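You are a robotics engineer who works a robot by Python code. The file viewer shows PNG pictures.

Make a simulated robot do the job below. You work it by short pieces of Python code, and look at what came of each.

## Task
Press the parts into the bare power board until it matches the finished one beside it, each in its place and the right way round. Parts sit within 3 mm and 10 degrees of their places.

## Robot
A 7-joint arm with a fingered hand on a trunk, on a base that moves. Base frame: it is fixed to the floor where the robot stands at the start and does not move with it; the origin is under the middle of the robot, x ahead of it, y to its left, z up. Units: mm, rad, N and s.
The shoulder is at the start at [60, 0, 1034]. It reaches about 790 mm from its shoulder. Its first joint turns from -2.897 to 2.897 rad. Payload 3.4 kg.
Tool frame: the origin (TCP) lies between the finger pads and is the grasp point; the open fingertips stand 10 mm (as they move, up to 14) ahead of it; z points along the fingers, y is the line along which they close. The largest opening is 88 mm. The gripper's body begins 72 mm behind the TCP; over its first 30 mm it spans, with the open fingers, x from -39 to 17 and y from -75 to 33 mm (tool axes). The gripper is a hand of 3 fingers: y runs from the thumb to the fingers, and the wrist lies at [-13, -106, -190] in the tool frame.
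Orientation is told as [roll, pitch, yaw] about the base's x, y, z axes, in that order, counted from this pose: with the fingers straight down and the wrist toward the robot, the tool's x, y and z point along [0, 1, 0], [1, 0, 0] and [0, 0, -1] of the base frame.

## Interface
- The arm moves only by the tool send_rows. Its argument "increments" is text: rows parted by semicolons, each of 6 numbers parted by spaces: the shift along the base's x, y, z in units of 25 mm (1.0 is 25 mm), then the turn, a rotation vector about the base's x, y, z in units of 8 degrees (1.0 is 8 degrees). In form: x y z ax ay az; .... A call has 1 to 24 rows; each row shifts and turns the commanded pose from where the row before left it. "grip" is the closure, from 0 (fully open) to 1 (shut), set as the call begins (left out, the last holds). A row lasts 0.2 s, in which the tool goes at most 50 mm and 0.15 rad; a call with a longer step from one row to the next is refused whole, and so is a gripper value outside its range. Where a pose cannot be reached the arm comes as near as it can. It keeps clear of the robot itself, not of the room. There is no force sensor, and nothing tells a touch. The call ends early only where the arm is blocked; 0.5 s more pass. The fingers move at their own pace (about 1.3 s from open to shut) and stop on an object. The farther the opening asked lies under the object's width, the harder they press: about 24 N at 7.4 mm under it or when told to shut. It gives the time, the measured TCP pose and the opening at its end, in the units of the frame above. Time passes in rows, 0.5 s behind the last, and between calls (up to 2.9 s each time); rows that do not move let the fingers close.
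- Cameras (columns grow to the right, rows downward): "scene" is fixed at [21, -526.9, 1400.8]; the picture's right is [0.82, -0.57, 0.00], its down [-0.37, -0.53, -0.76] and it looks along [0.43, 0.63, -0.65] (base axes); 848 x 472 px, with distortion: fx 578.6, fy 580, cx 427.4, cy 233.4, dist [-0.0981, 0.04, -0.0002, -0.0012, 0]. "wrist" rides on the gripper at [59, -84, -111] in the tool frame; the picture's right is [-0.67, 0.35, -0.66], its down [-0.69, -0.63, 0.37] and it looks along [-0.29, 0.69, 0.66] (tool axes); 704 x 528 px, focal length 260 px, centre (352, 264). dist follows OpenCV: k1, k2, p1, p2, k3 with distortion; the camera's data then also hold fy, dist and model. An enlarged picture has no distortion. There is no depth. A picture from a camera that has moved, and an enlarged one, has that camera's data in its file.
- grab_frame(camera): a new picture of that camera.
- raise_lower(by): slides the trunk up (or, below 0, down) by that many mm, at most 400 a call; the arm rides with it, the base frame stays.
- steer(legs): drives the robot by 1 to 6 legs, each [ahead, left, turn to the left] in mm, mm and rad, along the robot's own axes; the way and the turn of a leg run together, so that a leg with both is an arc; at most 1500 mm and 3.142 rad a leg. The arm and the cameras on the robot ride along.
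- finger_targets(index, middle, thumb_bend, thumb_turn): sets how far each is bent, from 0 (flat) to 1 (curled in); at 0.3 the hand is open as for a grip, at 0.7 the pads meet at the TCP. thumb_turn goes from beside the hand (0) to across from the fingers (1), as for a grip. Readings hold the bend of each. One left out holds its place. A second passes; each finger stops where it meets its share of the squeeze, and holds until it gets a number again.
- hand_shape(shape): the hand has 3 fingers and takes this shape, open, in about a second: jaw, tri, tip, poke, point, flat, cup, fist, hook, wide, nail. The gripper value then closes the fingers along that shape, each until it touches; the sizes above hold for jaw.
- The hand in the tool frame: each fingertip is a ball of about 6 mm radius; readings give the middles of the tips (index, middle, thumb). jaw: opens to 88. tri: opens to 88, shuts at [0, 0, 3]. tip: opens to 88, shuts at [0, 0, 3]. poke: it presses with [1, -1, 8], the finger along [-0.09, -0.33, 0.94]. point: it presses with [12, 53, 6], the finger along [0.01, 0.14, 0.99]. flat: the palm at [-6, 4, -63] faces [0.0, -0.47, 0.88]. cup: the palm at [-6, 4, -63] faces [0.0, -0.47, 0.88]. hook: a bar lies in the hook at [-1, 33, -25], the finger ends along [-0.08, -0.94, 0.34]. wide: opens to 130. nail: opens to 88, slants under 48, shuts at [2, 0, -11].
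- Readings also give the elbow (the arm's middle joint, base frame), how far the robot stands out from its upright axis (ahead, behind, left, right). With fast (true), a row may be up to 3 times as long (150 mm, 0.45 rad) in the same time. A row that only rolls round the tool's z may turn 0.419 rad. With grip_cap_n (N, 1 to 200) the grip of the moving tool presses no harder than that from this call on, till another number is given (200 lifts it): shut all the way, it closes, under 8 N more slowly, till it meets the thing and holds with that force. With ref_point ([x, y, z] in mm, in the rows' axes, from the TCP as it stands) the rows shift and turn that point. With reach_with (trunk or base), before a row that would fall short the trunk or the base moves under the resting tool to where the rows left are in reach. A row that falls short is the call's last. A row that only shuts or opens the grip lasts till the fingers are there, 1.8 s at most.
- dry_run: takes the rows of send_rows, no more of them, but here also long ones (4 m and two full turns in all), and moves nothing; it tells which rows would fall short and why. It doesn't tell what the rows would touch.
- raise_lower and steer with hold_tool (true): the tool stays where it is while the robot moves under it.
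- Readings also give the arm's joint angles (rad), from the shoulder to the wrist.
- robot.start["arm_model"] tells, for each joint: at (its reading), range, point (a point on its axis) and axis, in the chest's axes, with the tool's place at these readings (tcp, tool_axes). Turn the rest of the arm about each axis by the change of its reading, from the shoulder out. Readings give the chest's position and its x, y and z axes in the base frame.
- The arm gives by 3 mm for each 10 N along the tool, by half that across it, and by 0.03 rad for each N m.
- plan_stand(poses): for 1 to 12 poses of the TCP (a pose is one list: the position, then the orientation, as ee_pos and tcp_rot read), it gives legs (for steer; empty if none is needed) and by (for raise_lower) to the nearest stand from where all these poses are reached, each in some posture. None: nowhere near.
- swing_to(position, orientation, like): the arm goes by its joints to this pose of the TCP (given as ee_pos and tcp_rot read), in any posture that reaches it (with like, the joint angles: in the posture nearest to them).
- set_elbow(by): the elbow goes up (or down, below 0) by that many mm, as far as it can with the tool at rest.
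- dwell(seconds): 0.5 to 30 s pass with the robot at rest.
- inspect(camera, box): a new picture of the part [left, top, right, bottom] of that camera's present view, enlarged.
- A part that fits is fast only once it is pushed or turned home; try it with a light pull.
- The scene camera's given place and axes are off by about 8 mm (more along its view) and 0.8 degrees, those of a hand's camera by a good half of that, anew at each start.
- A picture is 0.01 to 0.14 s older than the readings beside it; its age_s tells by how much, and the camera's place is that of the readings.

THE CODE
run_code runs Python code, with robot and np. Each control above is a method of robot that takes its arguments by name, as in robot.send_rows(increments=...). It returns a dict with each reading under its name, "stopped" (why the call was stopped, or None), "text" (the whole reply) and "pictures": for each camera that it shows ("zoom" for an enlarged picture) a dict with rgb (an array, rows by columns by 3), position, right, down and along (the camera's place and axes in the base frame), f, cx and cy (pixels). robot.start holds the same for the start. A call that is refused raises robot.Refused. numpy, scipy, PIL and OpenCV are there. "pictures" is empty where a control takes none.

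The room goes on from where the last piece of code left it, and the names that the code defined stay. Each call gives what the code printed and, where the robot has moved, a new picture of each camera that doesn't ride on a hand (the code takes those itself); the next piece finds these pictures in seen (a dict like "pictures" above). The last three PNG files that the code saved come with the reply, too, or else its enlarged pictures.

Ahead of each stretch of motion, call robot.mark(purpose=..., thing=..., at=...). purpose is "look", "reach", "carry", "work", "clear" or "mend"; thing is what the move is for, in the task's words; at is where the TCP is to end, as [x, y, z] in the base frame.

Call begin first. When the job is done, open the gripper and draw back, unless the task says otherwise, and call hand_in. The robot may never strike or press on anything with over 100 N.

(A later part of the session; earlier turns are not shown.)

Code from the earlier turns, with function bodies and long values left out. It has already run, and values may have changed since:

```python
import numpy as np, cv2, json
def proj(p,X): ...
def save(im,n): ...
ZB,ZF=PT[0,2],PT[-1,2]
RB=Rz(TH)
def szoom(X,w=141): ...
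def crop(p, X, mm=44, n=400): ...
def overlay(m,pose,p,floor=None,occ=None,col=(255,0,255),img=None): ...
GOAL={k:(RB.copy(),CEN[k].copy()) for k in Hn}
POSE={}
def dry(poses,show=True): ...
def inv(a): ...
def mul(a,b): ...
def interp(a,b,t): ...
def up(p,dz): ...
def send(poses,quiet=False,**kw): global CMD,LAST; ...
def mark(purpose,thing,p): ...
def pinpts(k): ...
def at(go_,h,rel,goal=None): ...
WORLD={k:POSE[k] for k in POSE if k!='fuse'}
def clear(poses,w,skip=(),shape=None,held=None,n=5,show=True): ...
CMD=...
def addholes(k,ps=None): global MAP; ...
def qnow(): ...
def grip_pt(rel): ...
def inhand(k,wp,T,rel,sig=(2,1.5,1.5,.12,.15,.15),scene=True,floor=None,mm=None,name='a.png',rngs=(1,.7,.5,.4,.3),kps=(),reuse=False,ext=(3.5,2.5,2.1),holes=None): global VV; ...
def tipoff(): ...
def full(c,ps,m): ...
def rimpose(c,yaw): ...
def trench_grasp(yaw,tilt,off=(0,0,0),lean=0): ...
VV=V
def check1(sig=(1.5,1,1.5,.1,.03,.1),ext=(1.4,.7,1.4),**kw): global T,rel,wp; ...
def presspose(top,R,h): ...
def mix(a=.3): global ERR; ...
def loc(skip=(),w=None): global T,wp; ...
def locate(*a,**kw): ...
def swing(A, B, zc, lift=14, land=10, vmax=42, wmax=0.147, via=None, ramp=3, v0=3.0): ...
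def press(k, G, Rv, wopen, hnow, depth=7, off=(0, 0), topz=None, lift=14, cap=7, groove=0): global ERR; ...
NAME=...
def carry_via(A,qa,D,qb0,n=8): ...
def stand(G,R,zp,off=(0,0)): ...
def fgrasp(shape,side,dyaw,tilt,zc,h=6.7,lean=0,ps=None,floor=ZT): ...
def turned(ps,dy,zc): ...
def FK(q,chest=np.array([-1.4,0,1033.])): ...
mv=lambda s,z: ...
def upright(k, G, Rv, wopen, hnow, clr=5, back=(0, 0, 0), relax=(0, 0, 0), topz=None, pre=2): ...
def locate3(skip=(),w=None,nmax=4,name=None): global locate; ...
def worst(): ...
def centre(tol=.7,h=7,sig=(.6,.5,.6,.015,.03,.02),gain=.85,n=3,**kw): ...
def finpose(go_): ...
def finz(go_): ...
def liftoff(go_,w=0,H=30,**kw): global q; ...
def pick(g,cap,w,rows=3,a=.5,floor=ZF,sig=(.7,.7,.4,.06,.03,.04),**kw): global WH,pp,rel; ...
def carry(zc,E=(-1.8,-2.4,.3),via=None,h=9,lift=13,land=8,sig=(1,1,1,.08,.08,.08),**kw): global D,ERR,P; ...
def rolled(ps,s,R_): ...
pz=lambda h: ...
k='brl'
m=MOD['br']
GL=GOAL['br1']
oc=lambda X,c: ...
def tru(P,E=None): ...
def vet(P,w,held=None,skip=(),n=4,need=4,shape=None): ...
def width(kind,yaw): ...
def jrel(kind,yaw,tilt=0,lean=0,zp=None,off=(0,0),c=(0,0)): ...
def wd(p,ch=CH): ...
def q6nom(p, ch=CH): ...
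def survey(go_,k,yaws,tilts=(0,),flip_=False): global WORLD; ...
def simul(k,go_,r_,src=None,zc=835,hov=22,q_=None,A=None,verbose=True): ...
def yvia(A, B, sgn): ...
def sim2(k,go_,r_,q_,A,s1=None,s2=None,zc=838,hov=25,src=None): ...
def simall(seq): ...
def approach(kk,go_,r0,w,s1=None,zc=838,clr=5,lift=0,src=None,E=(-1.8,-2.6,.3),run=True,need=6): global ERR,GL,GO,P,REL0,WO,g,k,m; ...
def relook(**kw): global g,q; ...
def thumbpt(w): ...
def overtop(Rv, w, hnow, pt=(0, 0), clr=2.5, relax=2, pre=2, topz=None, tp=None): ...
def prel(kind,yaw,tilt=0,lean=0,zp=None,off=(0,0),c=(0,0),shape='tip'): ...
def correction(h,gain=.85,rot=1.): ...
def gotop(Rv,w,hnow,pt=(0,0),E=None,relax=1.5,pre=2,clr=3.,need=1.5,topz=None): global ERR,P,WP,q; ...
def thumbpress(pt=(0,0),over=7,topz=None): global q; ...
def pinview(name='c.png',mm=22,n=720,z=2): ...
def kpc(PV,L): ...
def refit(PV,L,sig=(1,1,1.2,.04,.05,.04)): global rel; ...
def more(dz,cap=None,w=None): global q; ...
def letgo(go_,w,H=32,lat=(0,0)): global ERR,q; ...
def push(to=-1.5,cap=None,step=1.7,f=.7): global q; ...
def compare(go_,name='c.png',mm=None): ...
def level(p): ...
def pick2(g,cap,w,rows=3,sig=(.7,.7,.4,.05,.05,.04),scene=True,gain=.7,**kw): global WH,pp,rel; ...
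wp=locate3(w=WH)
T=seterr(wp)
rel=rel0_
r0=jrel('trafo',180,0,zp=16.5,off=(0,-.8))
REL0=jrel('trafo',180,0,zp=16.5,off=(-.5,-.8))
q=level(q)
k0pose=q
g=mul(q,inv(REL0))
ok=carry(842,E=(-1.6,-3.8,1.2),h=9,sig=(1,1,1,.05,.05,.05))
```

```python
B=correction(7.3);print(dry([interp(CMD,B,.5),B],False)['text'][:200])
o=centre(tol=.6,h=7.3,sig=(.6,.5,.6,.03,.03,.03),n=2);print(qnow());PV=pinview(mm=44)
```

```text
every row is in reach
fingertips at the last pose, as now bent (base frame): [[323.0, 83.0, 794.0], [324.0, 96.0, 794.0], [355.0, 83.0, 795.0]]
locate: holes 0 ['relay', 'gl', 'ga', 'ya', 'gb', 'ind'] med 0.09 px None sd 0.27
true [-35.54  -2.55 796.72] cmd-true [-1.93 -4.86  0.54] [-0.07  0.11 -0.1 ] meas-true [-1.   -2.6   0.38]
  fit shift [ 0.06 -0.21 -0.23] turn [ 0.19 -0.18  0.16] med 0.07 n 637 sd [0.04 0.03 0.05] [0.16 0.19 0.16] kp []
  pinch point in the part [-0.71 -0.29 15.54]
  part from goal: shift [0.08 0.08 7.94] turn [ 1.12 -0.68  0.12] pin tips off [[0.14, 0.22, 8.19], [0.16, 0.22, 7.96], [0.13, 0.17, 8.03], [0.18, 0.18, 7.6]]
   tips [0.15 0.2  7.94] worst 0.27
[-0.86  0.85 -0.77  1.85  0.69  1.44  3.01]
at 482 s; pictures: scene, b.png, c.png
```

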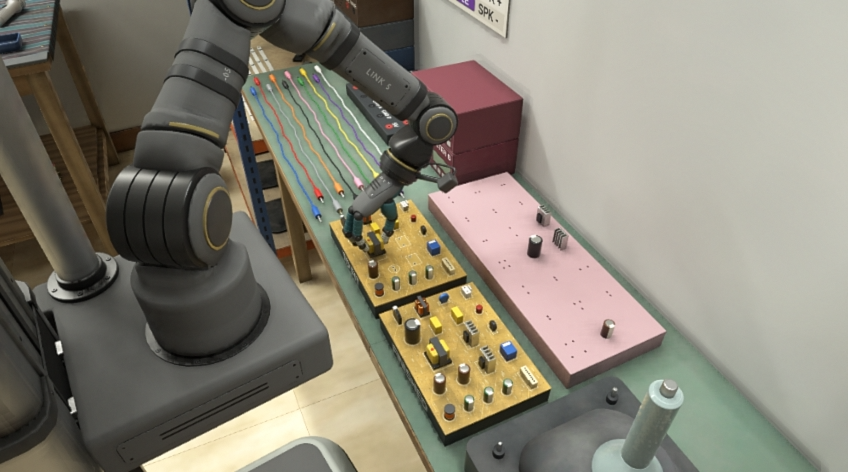

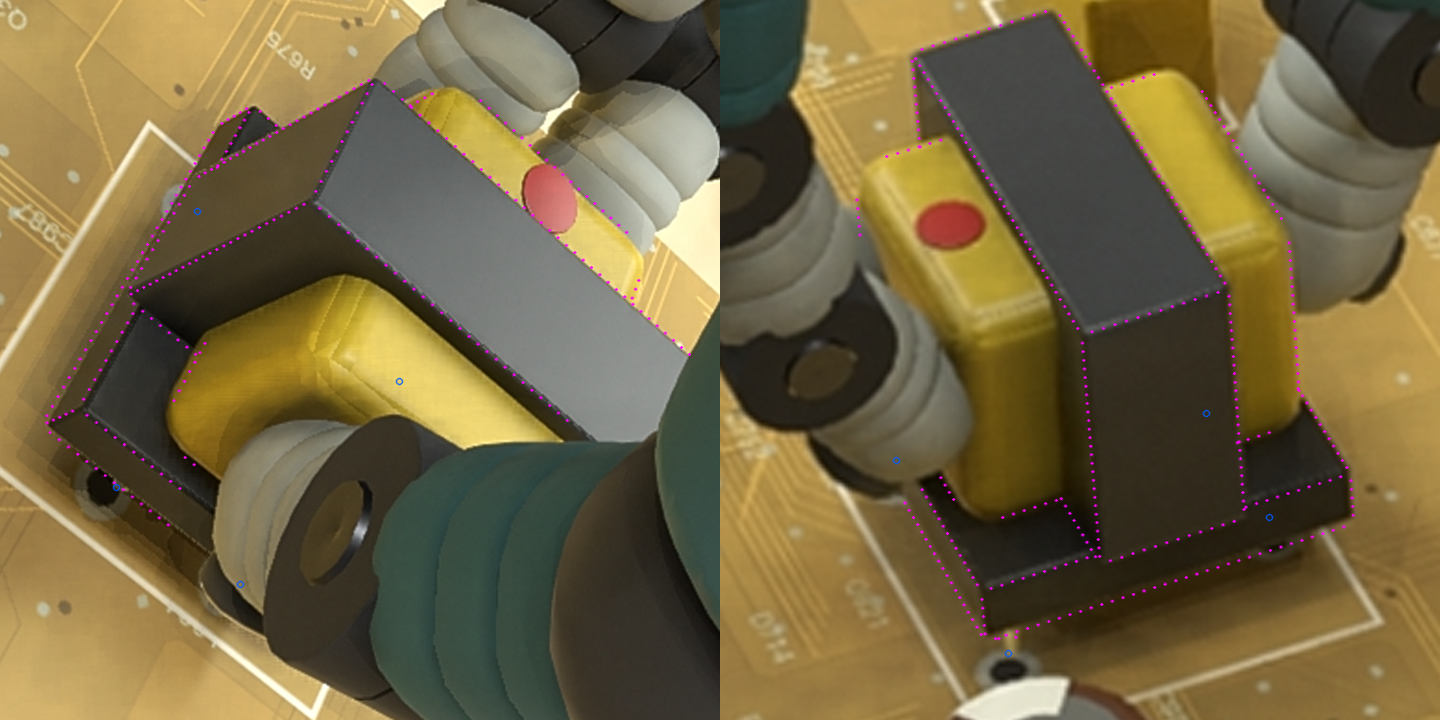

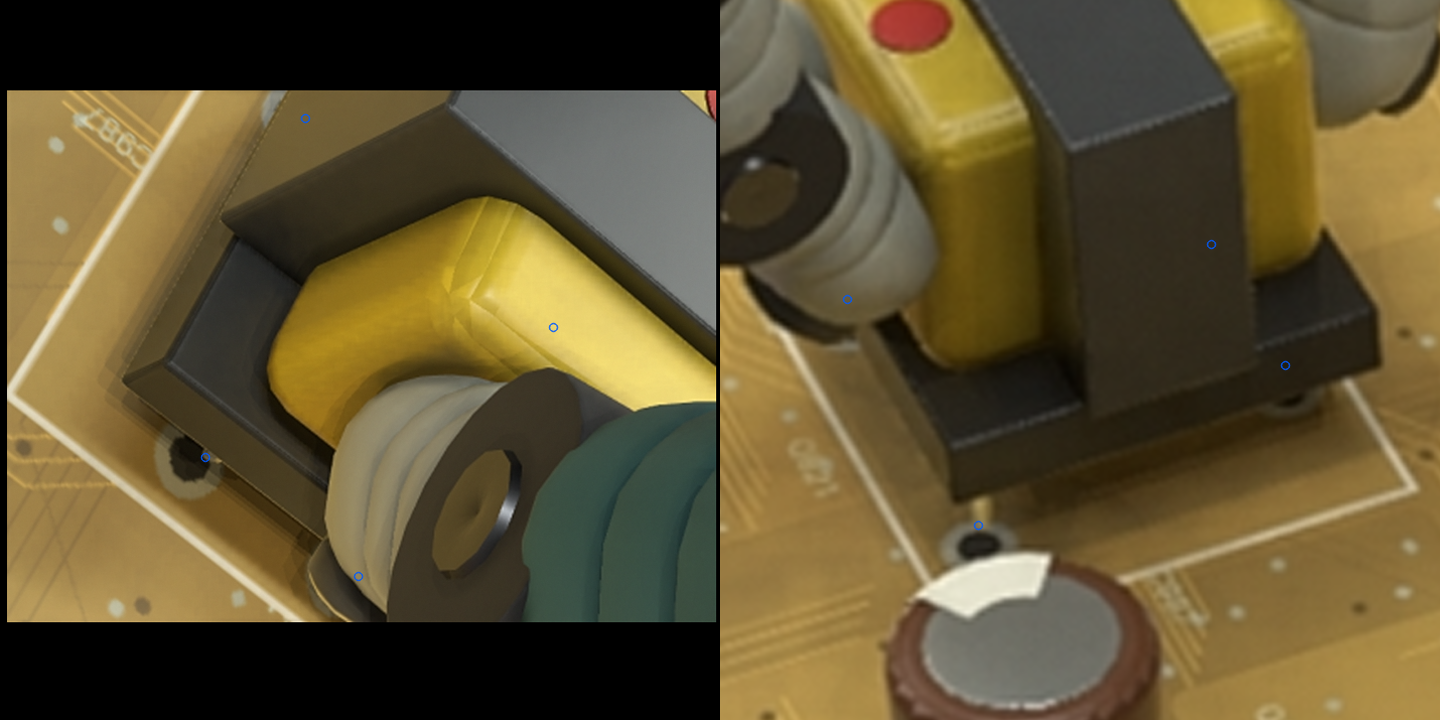

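```python
print(finz('trafo'));push(-6,cap=20,step=1.9)
```

```text
0.54
t 484.3 stop None at [-36.66  -5.06 788.4 ] off [0.92 2.48 5.09] [ 0.02  0.22 -0.03] w 19.7 
  tips [[4.9, 14.8, 2.9], [-8.8, 16.0, 2.5], [0.1, -18.2, 1.5]] q [-0.843, 0.881, -0.756, 1.841, 0.702, 1.433, 3.002] chest [-1.5, 0.6, 1033.9]
locate: holes 7 ['relay', 'gl', 'ga', 'ya'] med 0.11 px 0.05 sd 0.13
true [-35.59  -2.59 787.9 ] cmd-true [-1.98 -4.95 -4.59]
  by the hand 0
  coarse [-0.01 -0.01 -0.35] score 0.68
  SEAT trafo shift [-0.04  0.18 -0.07] turn [ 0.37 -0.1   0.9 ]
at 484 s; pictures: scene, a.png
```

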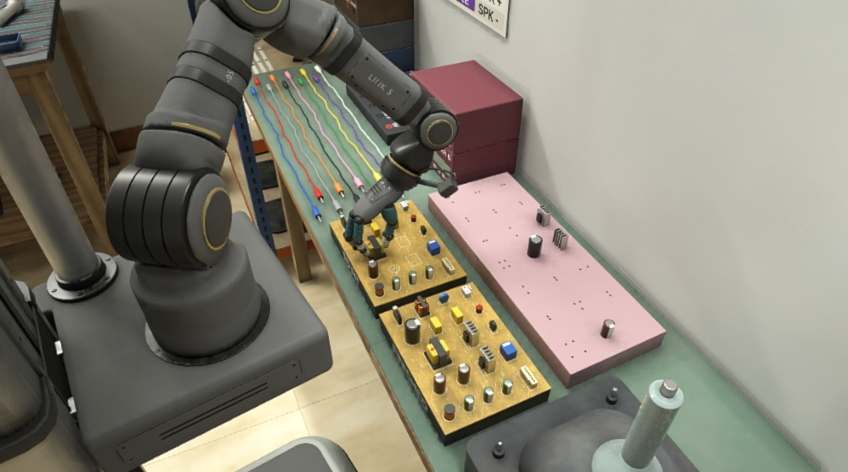

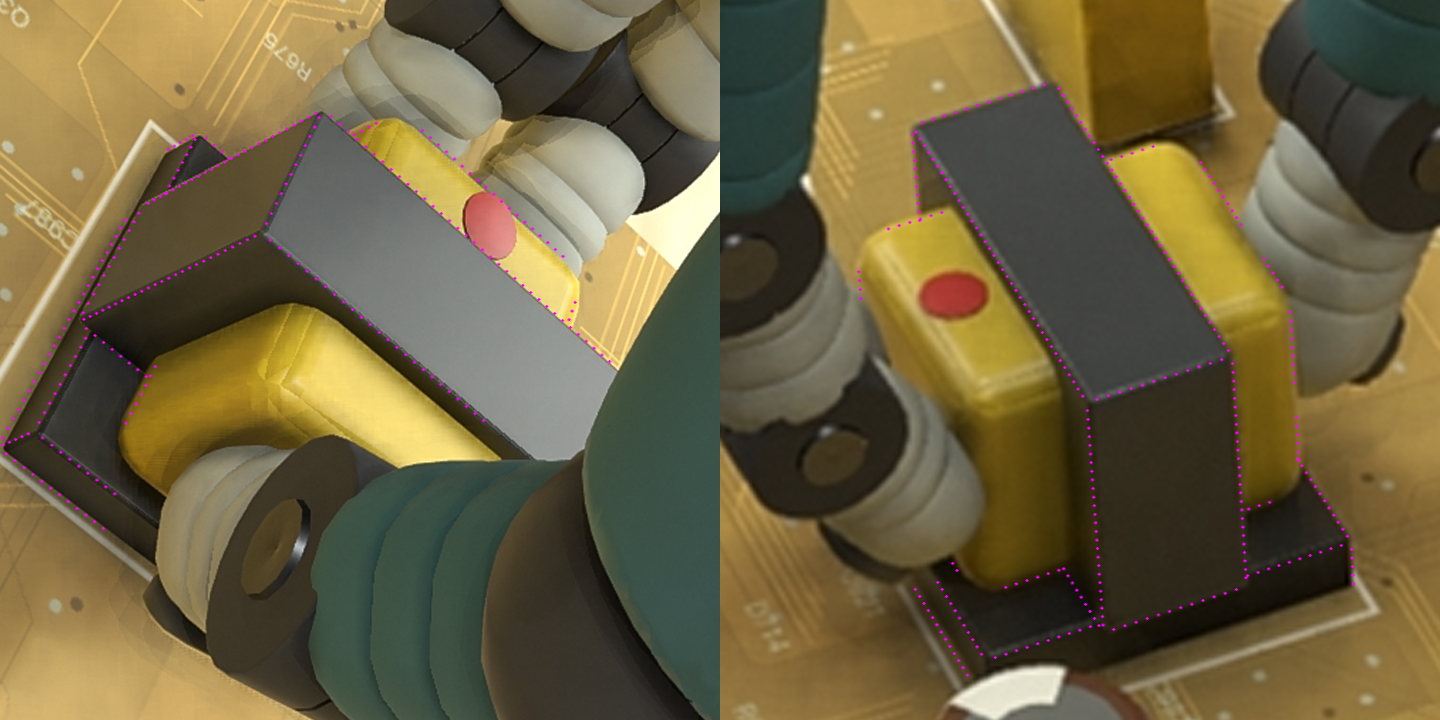

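```python
letgo('trafo',36,H=34);compare('trafo')
for y_ in(-110,-125,-140,-155):
    r0=jrel('big',y_,0,zp=22,off=(-.1,0));print(y_);clear(mul(GOAL['big'],inv(r0)),31,n=4);clear(mul(POSE['big'],inv(r0)),35,n=4)
sim2('big','big',jrel('big',-130,0,zp=22),qnow(),CMD);
```

```text
[('trafo', (2.7, 'f', 0)), ('board', (7.3, 'f', 0)), ('brl', (24.6, 'f', 0)), ('yl', (32.9, 'f', 0))]
locate: holes 12 ['relay', 'gl', 'ga', 'ya'] med 0.11 px 0.04 sd 0.18
true [-35.21  -3.48 820.11] cmd-true [-2.36 -4.07  1.59]
  coarse [-0.01 -0.01  0.  ] score 0.71
  SEAT trafo shift [-0.02  0.24  0.23] turn [ 0.94 -0.29  0.97]
  finished board reads 0.54 seated
-110
  clear [('trafo', (7.6, 'f', 0)), ('rect', (13.0, 'f', 0)), ('board', (15.4, 'f', 0)), ('choke', (15.5, 'f', 0))]
  clear [('big', (5.2, 'f', 0)), ('hsb', (9.3, 'f', 0)), ('foam', (15.4, 'f', 0)), ('bench', (50.3, 'f', 0))]
-125
  clear [('trafo', (12.6, 'f', 0)), ('choke', (13.4, 'f', 0)), ('yl', (13.7, 'f', 0)), ('board', (15.4, 'f', 0))]
  clear [('big', (5.2, 'f', 0)), ('hsb', (11.0, 'f', 0)), ('foam', (15.4, 'f', 0)), ('bench', (50.3, 'f', 0))]
-140
  clear [('yl', (9.8, 'f', 0)), ('choke', (13.5, 'f', 0)), ('board', (15.4, 'f', 0)), ('trafo', (18.4, 'f', 0))]
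  clear [('big', (5.2, 'f', 0)), ('foam', (15.4, 'f', 0)), ('hsb', (15.5, 'f', 0)), ('bench', (50.3, 'f', 0))]
-155
  clear [('yl', (7.5, 'f', 0)), ('board', (15.4, 'f', 0)), ('choke', (16.6, 'f', 0)), ('trafo', (24.2, 'f', 0))]
  clear [('big', (5.2, 'f', 0)), ('foam', (15.4, 'f', 0)), ('hsb', (22.2, 'f', 0)), ('bench', (50.3, 'f', 0))]
big
    rows 23 end [-0.69  0.9  -0.82  1.79  0.18  0.29  0.9 ] travel 7.7 maxstep 0.43 min|q6| 0.29 margin 0.24
    rows 20 end [-1.46  1.16 -1.16  1.83  0.73  1.53  2.35] travel 5.0 maxstep 0.15 min|q6| 0.30 margin 0.47
at 488 s; pictures: scene, b.png, c.png
```

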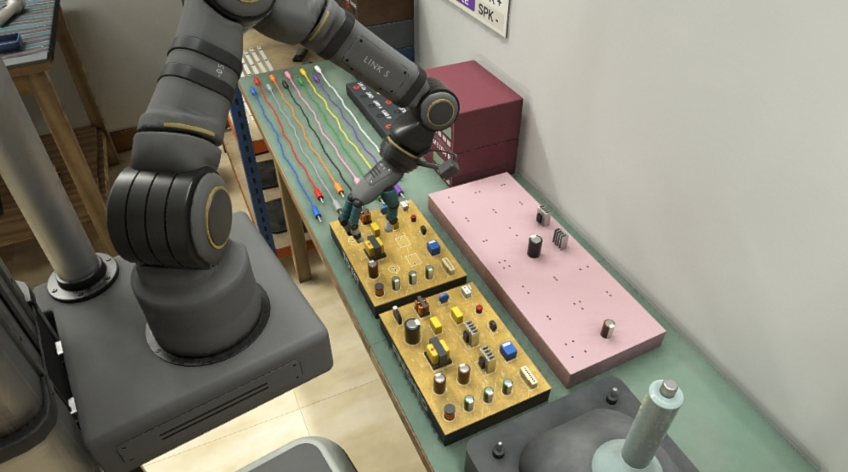

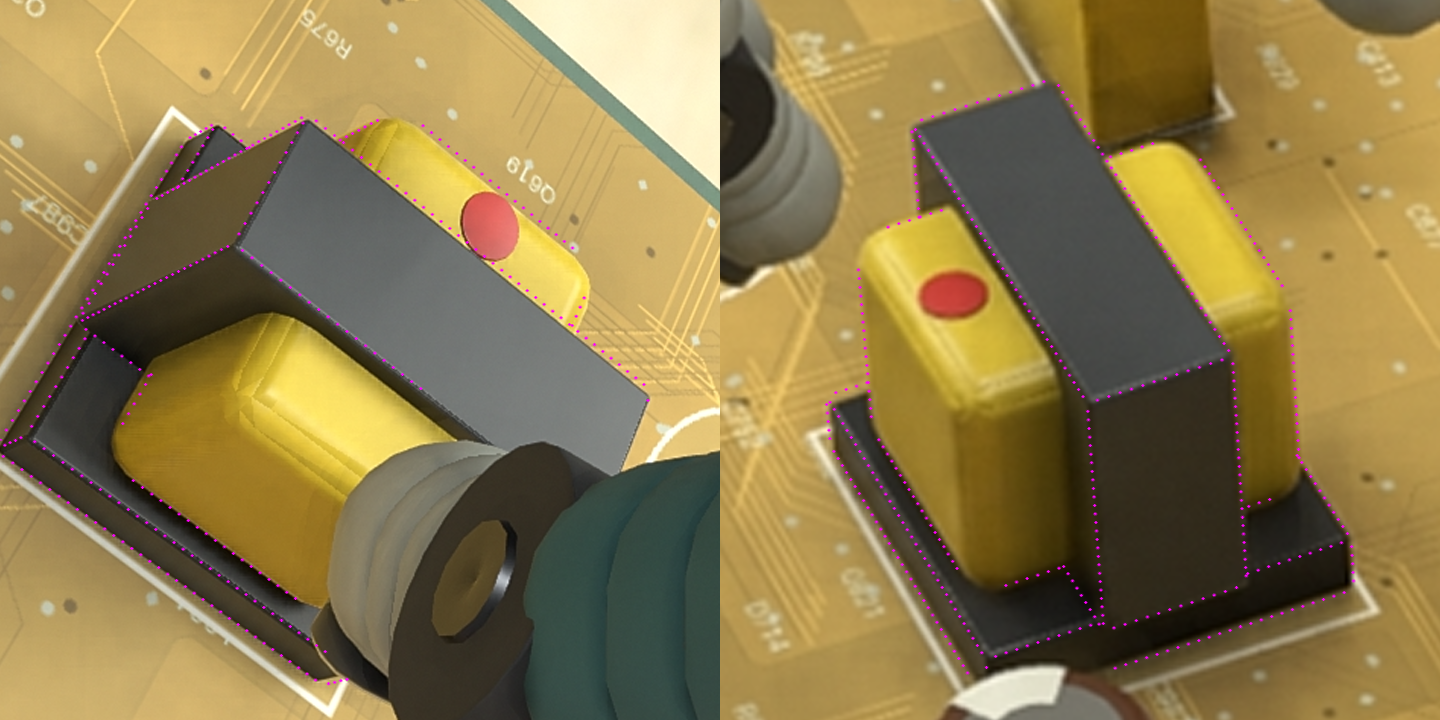

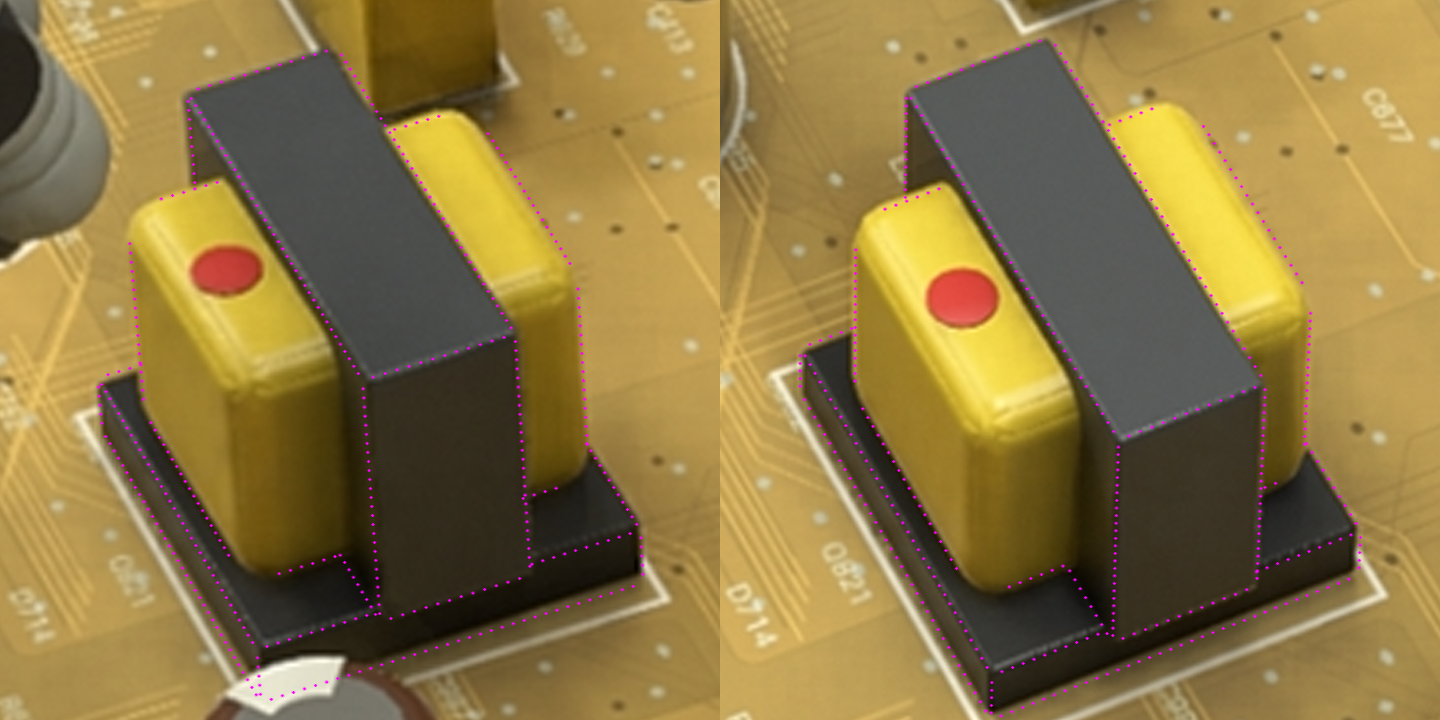

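```python
r0=jrel('big',-135,0,zp=22,off=(0,0))
approach('big','big',r0,35,zc=838,E=(-1.6,-4.2,.8))
Xf=finpose('big')[1]+[0,0,16];c2=crop(szoom(Xf),Xf,58,720);save(overlay(m,finpose('big'),c2,ZB,None),'c.png')
```

```text
clear [('big', (11.4, 'f', 21)), ('hsb', (23.7, 'f', 21)), ('trafo', (31.2, 'f', 0)), ('foam', (38.4, 'f', 21))]
   end [-0.74  0.88 -0.89  1.78  0.19  0.4   0.96] margins [1.69 0.92 1.31 0.7  1.92 0.24 0.25] err 0.0 maxstep 0.13
  rows 22 max step 15.1 0.139 ok
t 492.6 stop None at [ 196.2  -115.64  823.4 ] off [ 1.49  2.85 -0.51] [-0.08  0.08  0.05] w 35.7 
  tips [[5.3, 23.1, 4.3], [-9.7, 23.4, 2.9], [-0.4, -25.5, 1.9]] q [-0.607, 0.789, -0.702, 1.756, -0.222, 0.41, 1.276] chest [0.6, -0.8, 1034.6]
locate: holes 18 ['hsa', 'hsb', 'fin_ntc'] med 0.07 px 0.26 sd 0.05
true [ 196.26 -113.39  824.08] cmd-true [-1.55 -5.1  -0.17]
  fit shift [0.08 0.11 0.03] turn [-0.37 -0.12 -0.33] med 0.08 n 364 sd [0.05 0.06 0.07] [0.27 0.18 0.39] kp []
  moved [ 0.07 -0.08  0.03] [-0.17  0.35 -0.33] at [ 195.33 -115.29  775.44]
  clear [('big', (5.3, 'f', 1)), ('hsb', (13.8, 'f', 1)), ('foam', (15.3, 'f', 1)), ('bench', (50.2, 'f', 1))]
at 493 s; pictures: scene, a.png, c.png
```

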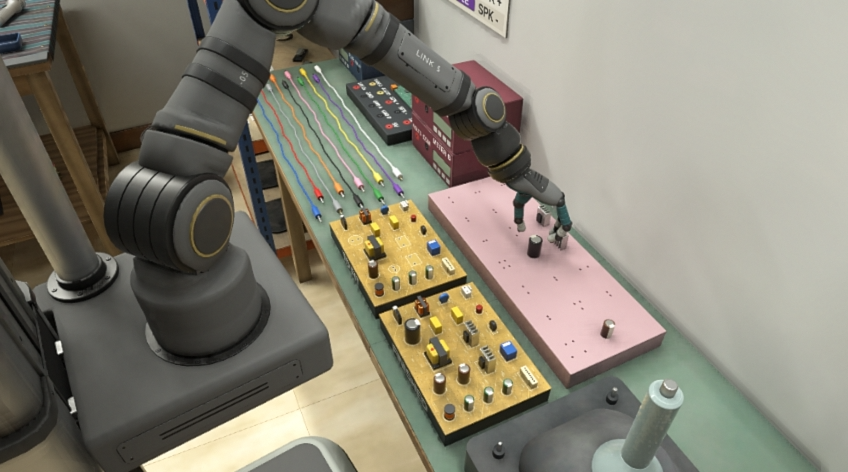

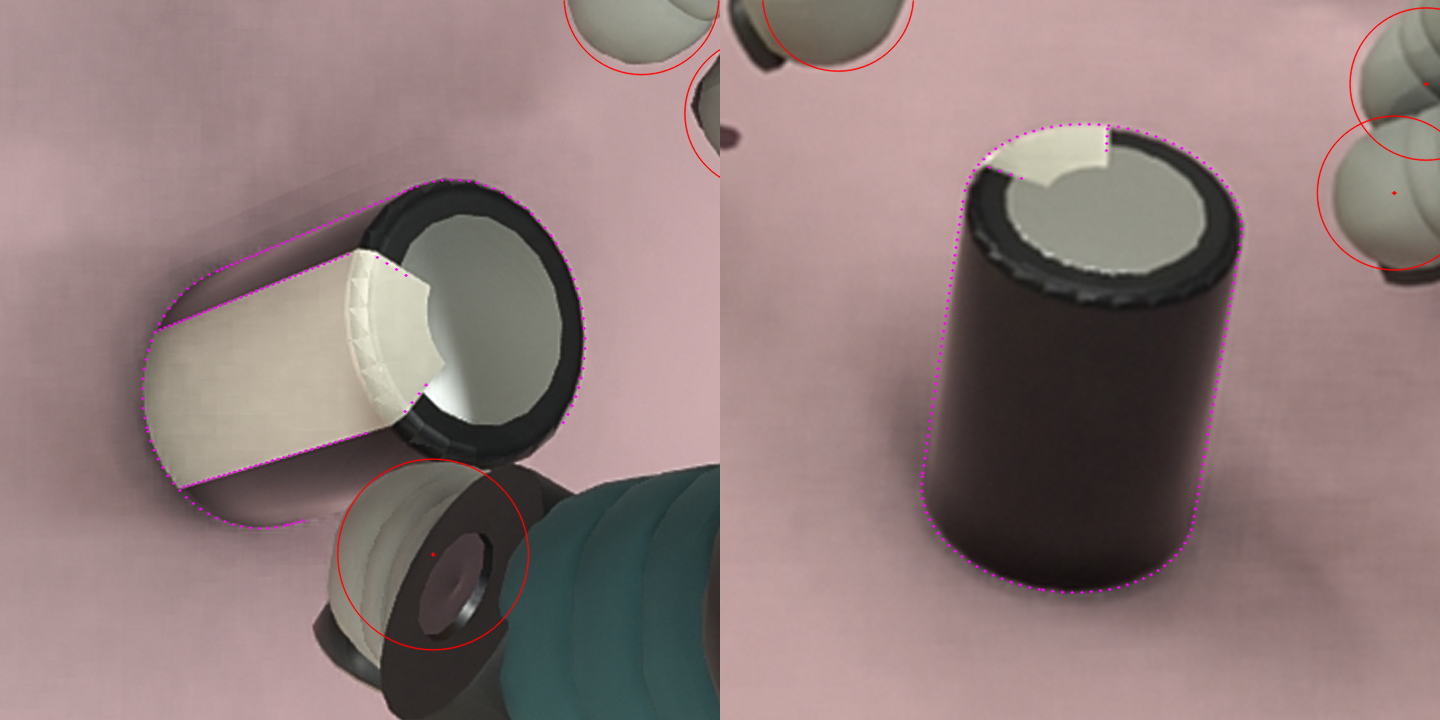

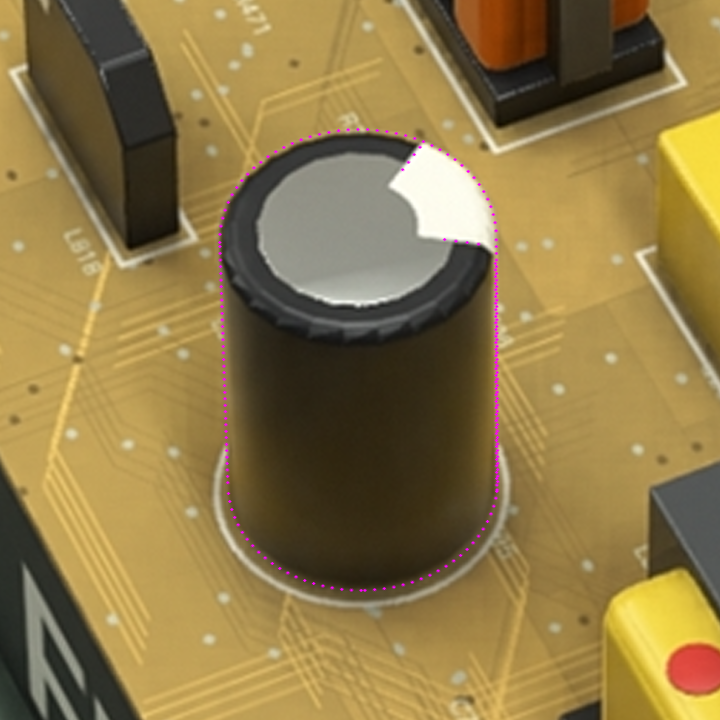

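```python
q=level(q);POSE[k]=q;WORLD[k]=q;k0pose=q;g=mul(q,inv(REL0))
ok=pick2(g,10,22,sig=(.7,.7,.4,.04,.04,.04));print(ok)
```

```text
locate: holes 17 ['hsa', 'hsb', 'fin_ntc'] med 0.08 px 0.17 sd 0.05
true [ 197.31 -113.7   801.34] cmd-true [-2.16 -3.88  0.36]
  off before [0.93 0.48 1.2 ]
t 495.0 stop None at [ 195.69 -115.01  801.7 ] off [1.2  2.91 1.02] [-0.27  0.03 -0.14] w 14.1 
  tips [[4.9, 11.3, 4.1], [-10.6, 12.1, 4.0], [0.3, -18.0, 3.0]] q [-0.602, 0.857, -0.693, 1.744, -0.204, 0.375, 1.309] chest [0.6, -0.9, 1034.7]
locate: holes 18 ['hsa', 'hsb', 'fin_ntc'] med 0.08 px 0.19 sd 0.05
true [ 196.51 -113.18  800.68] cmd-true [-2.01 -4.75 -0.  ]
  off [ 0.8  -0.62 -0.54]
  coarse [-0.35 -1.05  0.  ] score 0.49
  fit shift [-0.55 -1.69 -0.28] turn [-2.41  1.06 -0.3 ] med 0.06 n 286 sd [0.07 0.05 0.08] [0.26 0.32 0.46] kp []
  pinch point in the part [ 0.19 -1.68 22.18]
   [ 194.7  -114.8   775.76] [-2.45  0.96  0.31]
  tips in part [[-3.4, -14.1, 20.2], [-14.8, -3.6, 20.6], [14.3, 9.7, 22.6]]
True
at 495 s; pictures: scene, b.png
```

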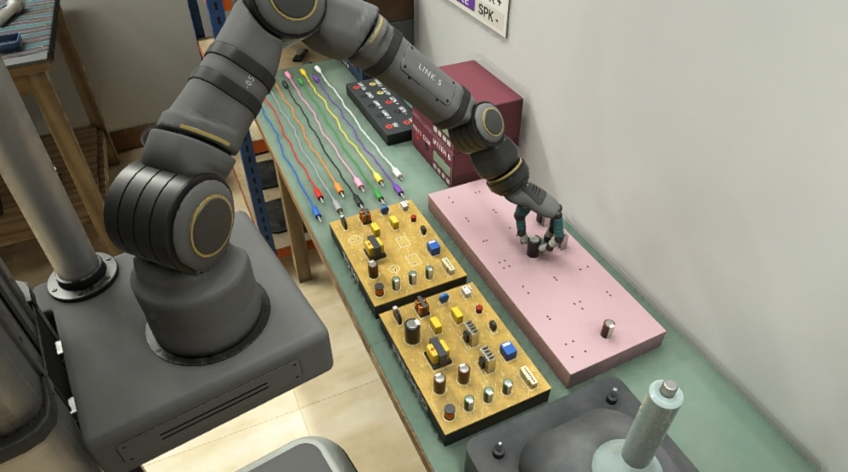

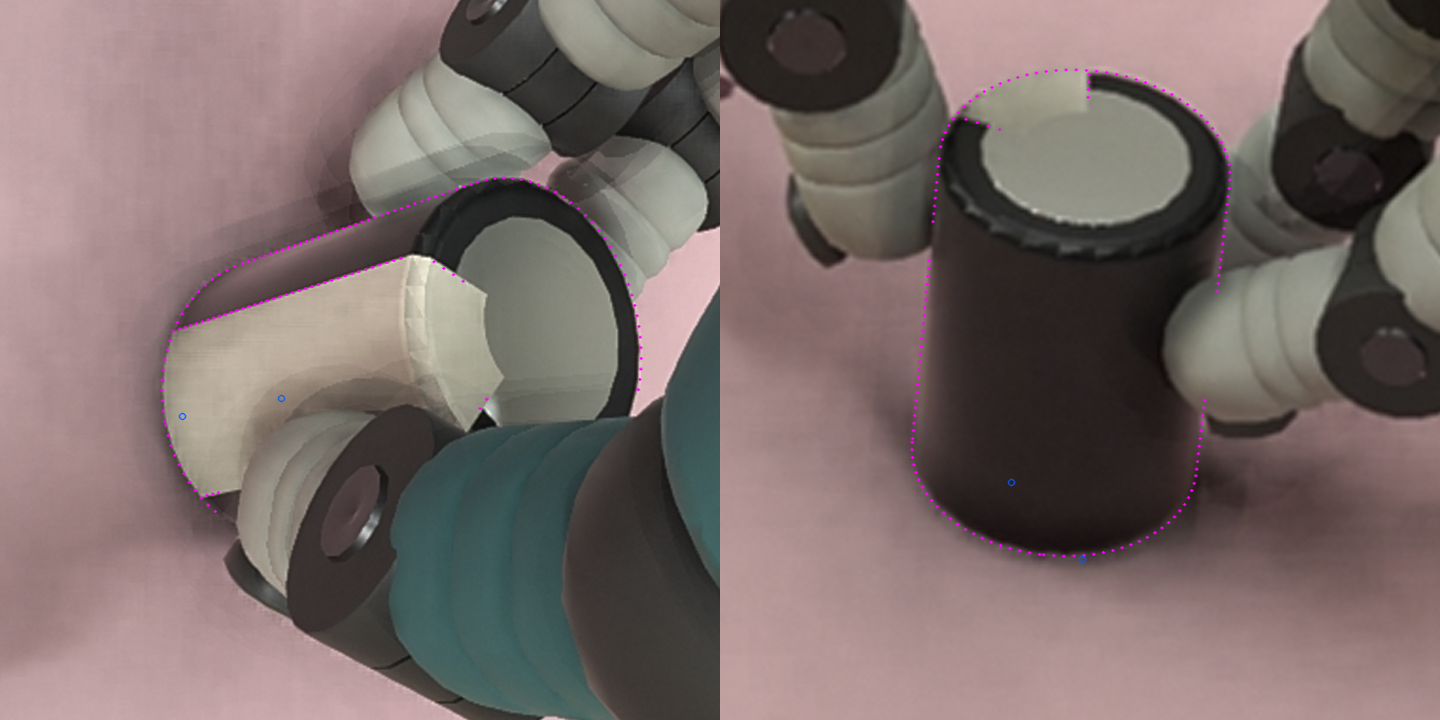

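```python
ERR=(np.eye(3),RB@np.array([-1.8,-4.6,1]));mark('carry',NAME[k],at(None,9,rel,GL))
send([up(CMD,z) for z in(3,8,14)]);loc();rel1=rel
rel=inhand(k,wp,T,rel,sig=(1,1,1,.06,.06,.06),ext=(1.4,1.4,1.05),floor=ZF,name='b.png');grip_pt(rel)
```

```text
t 496.0 stop None at [ 195.77 -114.19  814.7 ] off [1.27 3.73 0.02] [-0.23  0.07 -0.14] w 13.2 
  tips [[5.1, 9.7, 4.1], [-10.3, 12.9, 2.1], [0.1, -17.1, 2.4]] q [-0.607, 0.817, -0.702, 1.752, -0.211, 0.398, 1.293] chest [0.5, -0.8, 1034.6]
locate: holes 20 ['hsa', 'hsb', 'fin_ntc'] med 0.08 px 0.17 sd 0.05
true [ 195.87 -113.96  814.18] cmd-true [-1.37 -3.96  0.51]
  coarse [-1.4  -0.35 -0.7 ] score 0.53
  fit shift [-1.62 -0.15 -0.65] turn [ 1.5   1.11 -7.08] med 0.06 n 315 sd [0.09 0.05 0.08] [0.23 0.36 0.47] kp []
  pinch point in the part [ 1.05 -3.03 21.46]
at 496 s; pictures: scene, b.png
```

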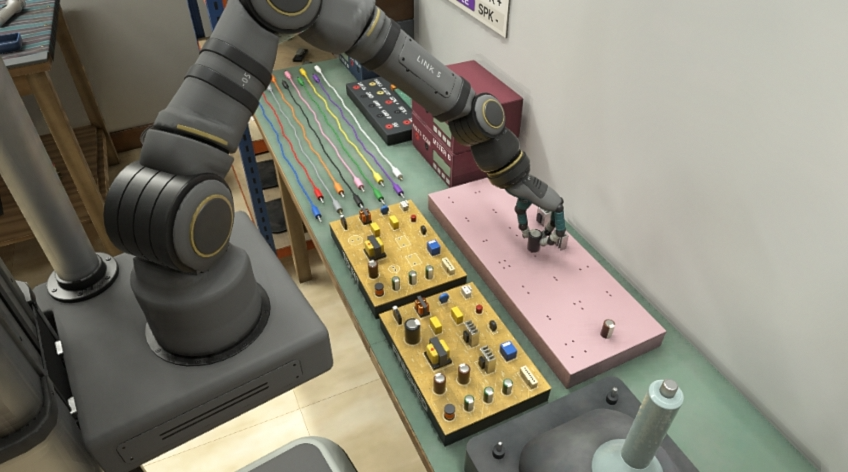

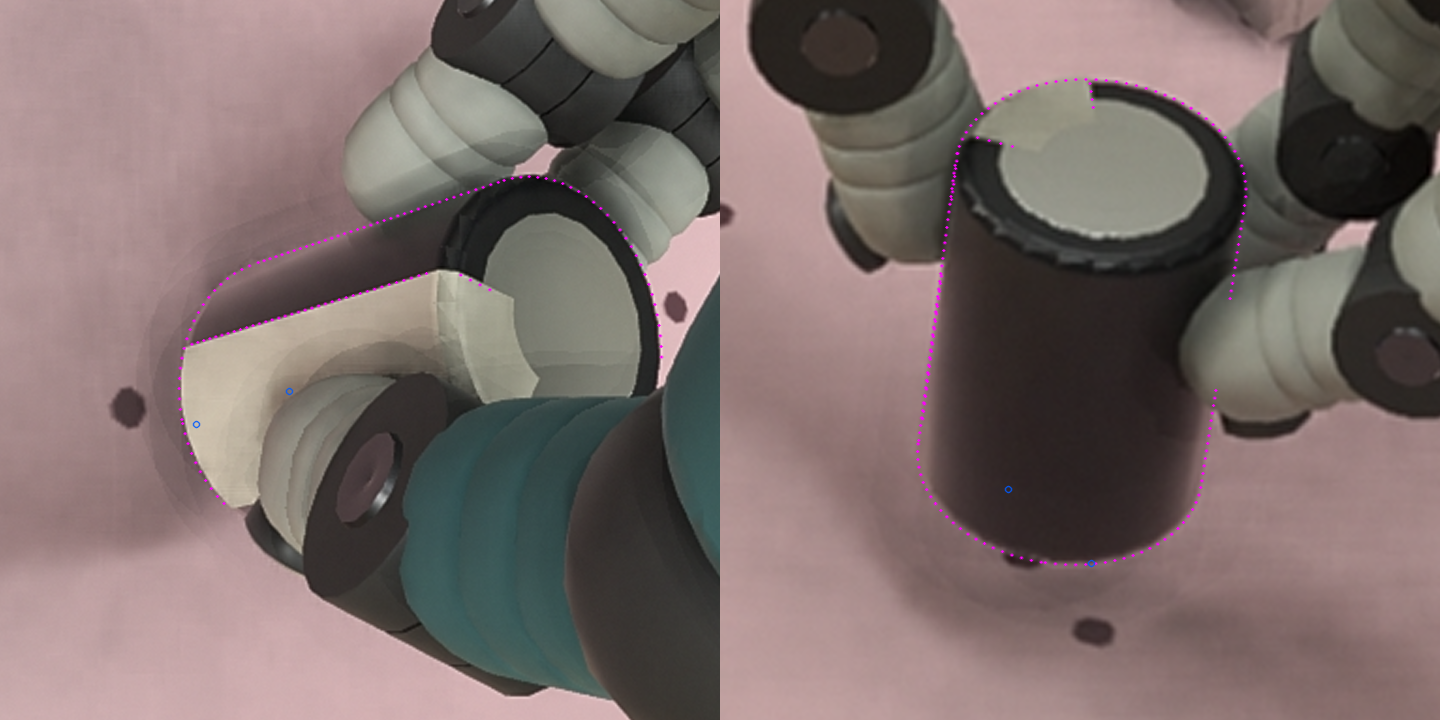

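```python
LAST=robot.dwell(seconds=1.0);print(LAST['fingertips'],LAST['gripper_width']);loc()
rel=inhand(k,wp,T,rel,sig=(1,1,1,.06,.06,.06),ext=(1.4,1.4,1.05),floor=ZF,name='b.png');grip_pt(rel)
```

```text
[[5.1, 9.7, 4.1], [-10.3, 12.9, 2.1], [0.0, -15.9, 2.8]] 11.6
locate: holes 18 ['hsa', 'hsb', 'fin_ntc'] med 0.08 px 0.18 sd 0.06
true [ 195.82 -113.93  814.3 ] cmd-true [-1.33 -3.99  0.38]
  coarse [ 0.  0. -0.] score 0.69
  fit shift [0.1  0.02 0.35] turn [-0.74 -0.74  0.73] med 0.06 n 286 sd [0.08 0.05 0.08] [0.27 0.35 0.47] kp []
  pinch point in the part [ 1.01 -2.95 21.81]
at 497 s; pictures: scene, b.png
```

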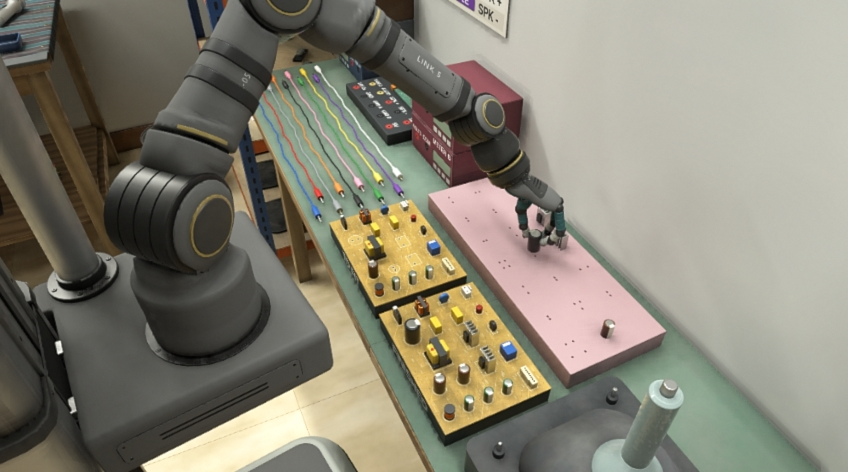

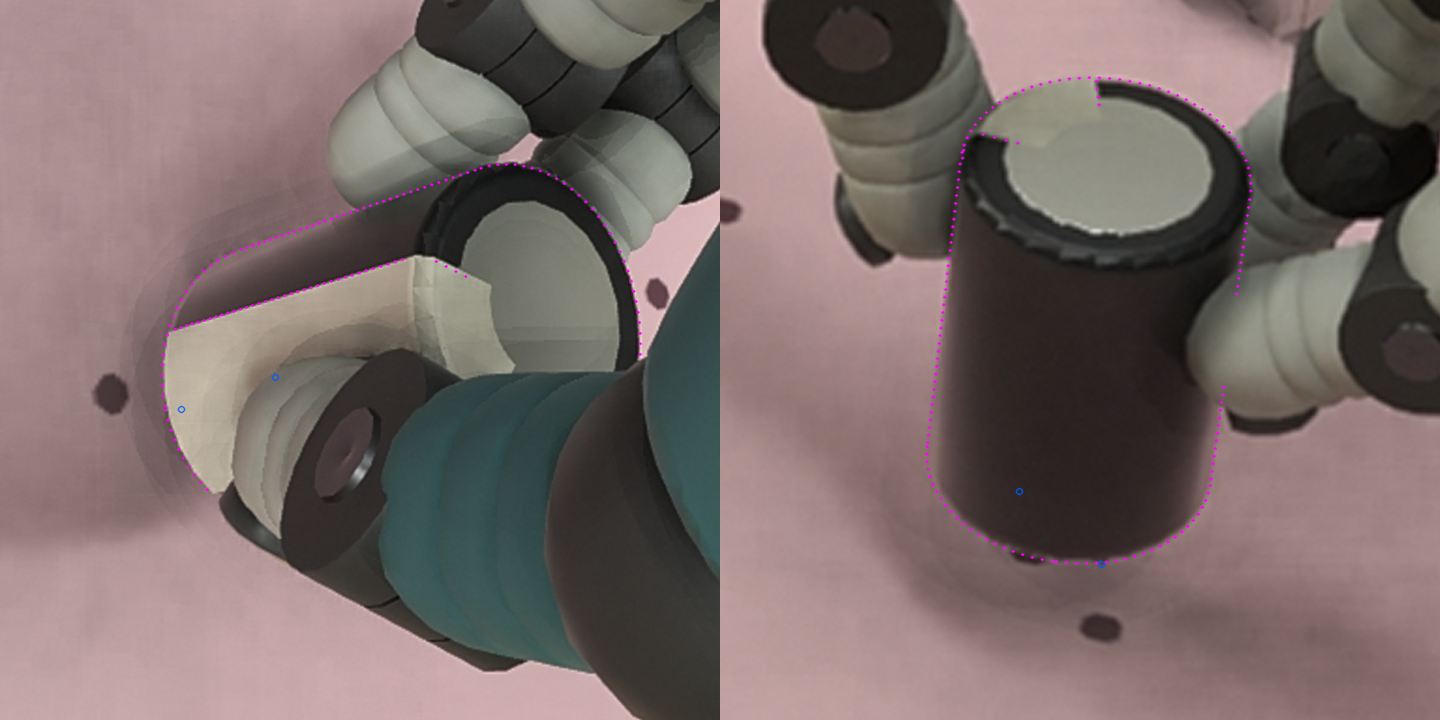

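```python
ok=carry(842,E=(-1.8,-4.6,1.0),h=9,lift=6,land=20,sig=(1,1,1,.06,.06,.08));print(ok)
if ok: addholes(k,k0pose)
```

```text
clear [('board', (2.4, 'p', 20)), ('foam', (9.1, 'p', 0)), ('trafo', (15.1, 'p', 13)), ('yl', (16.6, 'f', 20))]
   end [-1.38  1.12 -1.14  1.85  0.8   1.56  2.45] margins [1.48 0.94 1.42 0.71 2.07 0.45 0.52] err 0.0 maxstep 0.13
  rows 21 max step 24.2 0.14 ok
t 502.3 stop None at [-50.93  41.4  805.7 ] off [0.69 4.86 0.71] [0.01 0.19 0.12] w 13.2 
  tips [[5.6, 8.1, 4.1], [-9.7, 11.6, 2.6], [0.3, -15.9, 1.8]] q [-1.159, 0.853, -0.822, 1.829, 0.513, 1.401, 2.676] chest [0.3, -0.4, 1034.5]
locate: holes 11 ['fuse', 'ntc', 'bdisc', 'ya'] med 0.06 px 0.04 sd 0.22
true [-49.6   43.91 805.72] cmd-true [-2.02 -7.37 -0.74] [-0.05 -0.08 -0.04] meas-true [-1.34 -2.51 -0.02]
  coarse [-0.7  -0.35 -0.7 ] score 0.62
  fit shift [-0.47 -0.53 -0.71] turn [ 0.96 -2.11  0.47] med 0.05 n 274 sd [0.05 0.05 0.08] [0.29 0.23 0.46] kp []
  pinch point in the part [ 0.9  -3.65 21.1 ]
  part from goal: shift [ 0.12  4.32 11.63] turn [ 2.31  0.65 -0.41] pin tips off [[0.05, 4.53, 11.58], [0.05, 4.6, 11.69]]
[ 0.05  4.56 11.63]
True
holes added big [[195.26, -110.3], [195.26, -120.32]]
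at 502 s; pictures: scene, a.png
```

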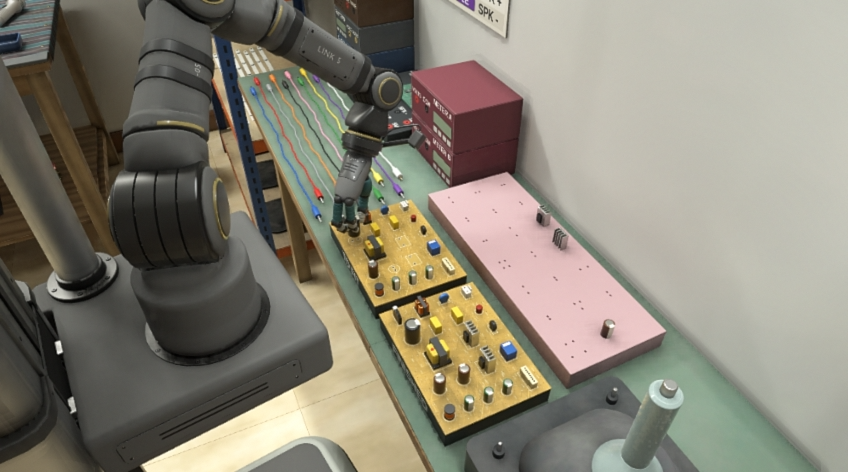

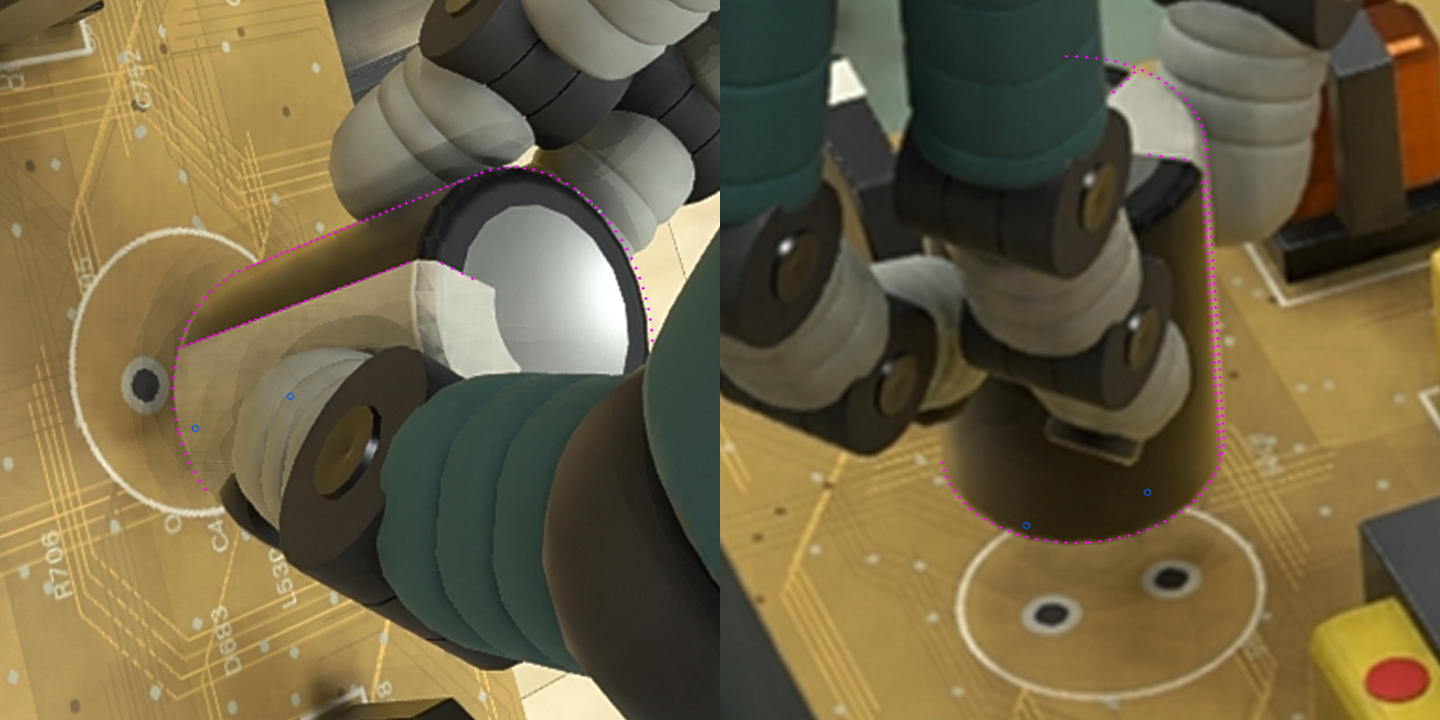

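```python
o=centre(tol=.55,h=7.3,sig=(.6,.5,.6,.03,.03,.03),n=3)
def ringview(Rr,name='c.png'):
    pp=mul(T,rel);ims=[];a=np.linspace(0,2*np.pi,60)
    for c in VV:
        im=overlay(m,pp,c,ZB,None)
        for u,v in proj(c,np.vstack([pinpts(k)*[1,1,0],np.c_[Rr*np.cos(a),Rr*np.sin(a),0*a]])@GL[0].T+GL[1]): cv2.circle(im,(int(u),int(v)),1,(255,0,0),-1,cv2.LINE_AA)
        ims.append(im)
    save(np.hstack(ims),name)
ringview(12)
```

```text
locate: holes 14 ['fuse', 'ntc', 'bdisc', 'ya'] med 0.07 px 0.04 sd 0.19
true [-49.21  39.95 801.53] cmd-true [-2.68 -6.49 -0.71] [-0.17 -0.04 -0.07] meas-true [-1.68 -3.4   0.17]
  fit shift [-0.36  0.14  0.19] turn [ 0.22 -0.23 -0.54] med 0.06 n 273 sd [0.05 0.05 0.08] [0.31 0.23 0.46] kp []
  pinch point in the part [ 1.22 -3.84 21.29]
  part from goal: shift [0.35 0.08 7.12] turn [1.2  0.14 0.17] pin tips off [[0.33, 0.22, 7.11], [0.33, 0.19, 7.13]]
   tips [0.33 0.2  7.12] worst 0.39
at 503 s; pictures: scene, b.png, c.png
```

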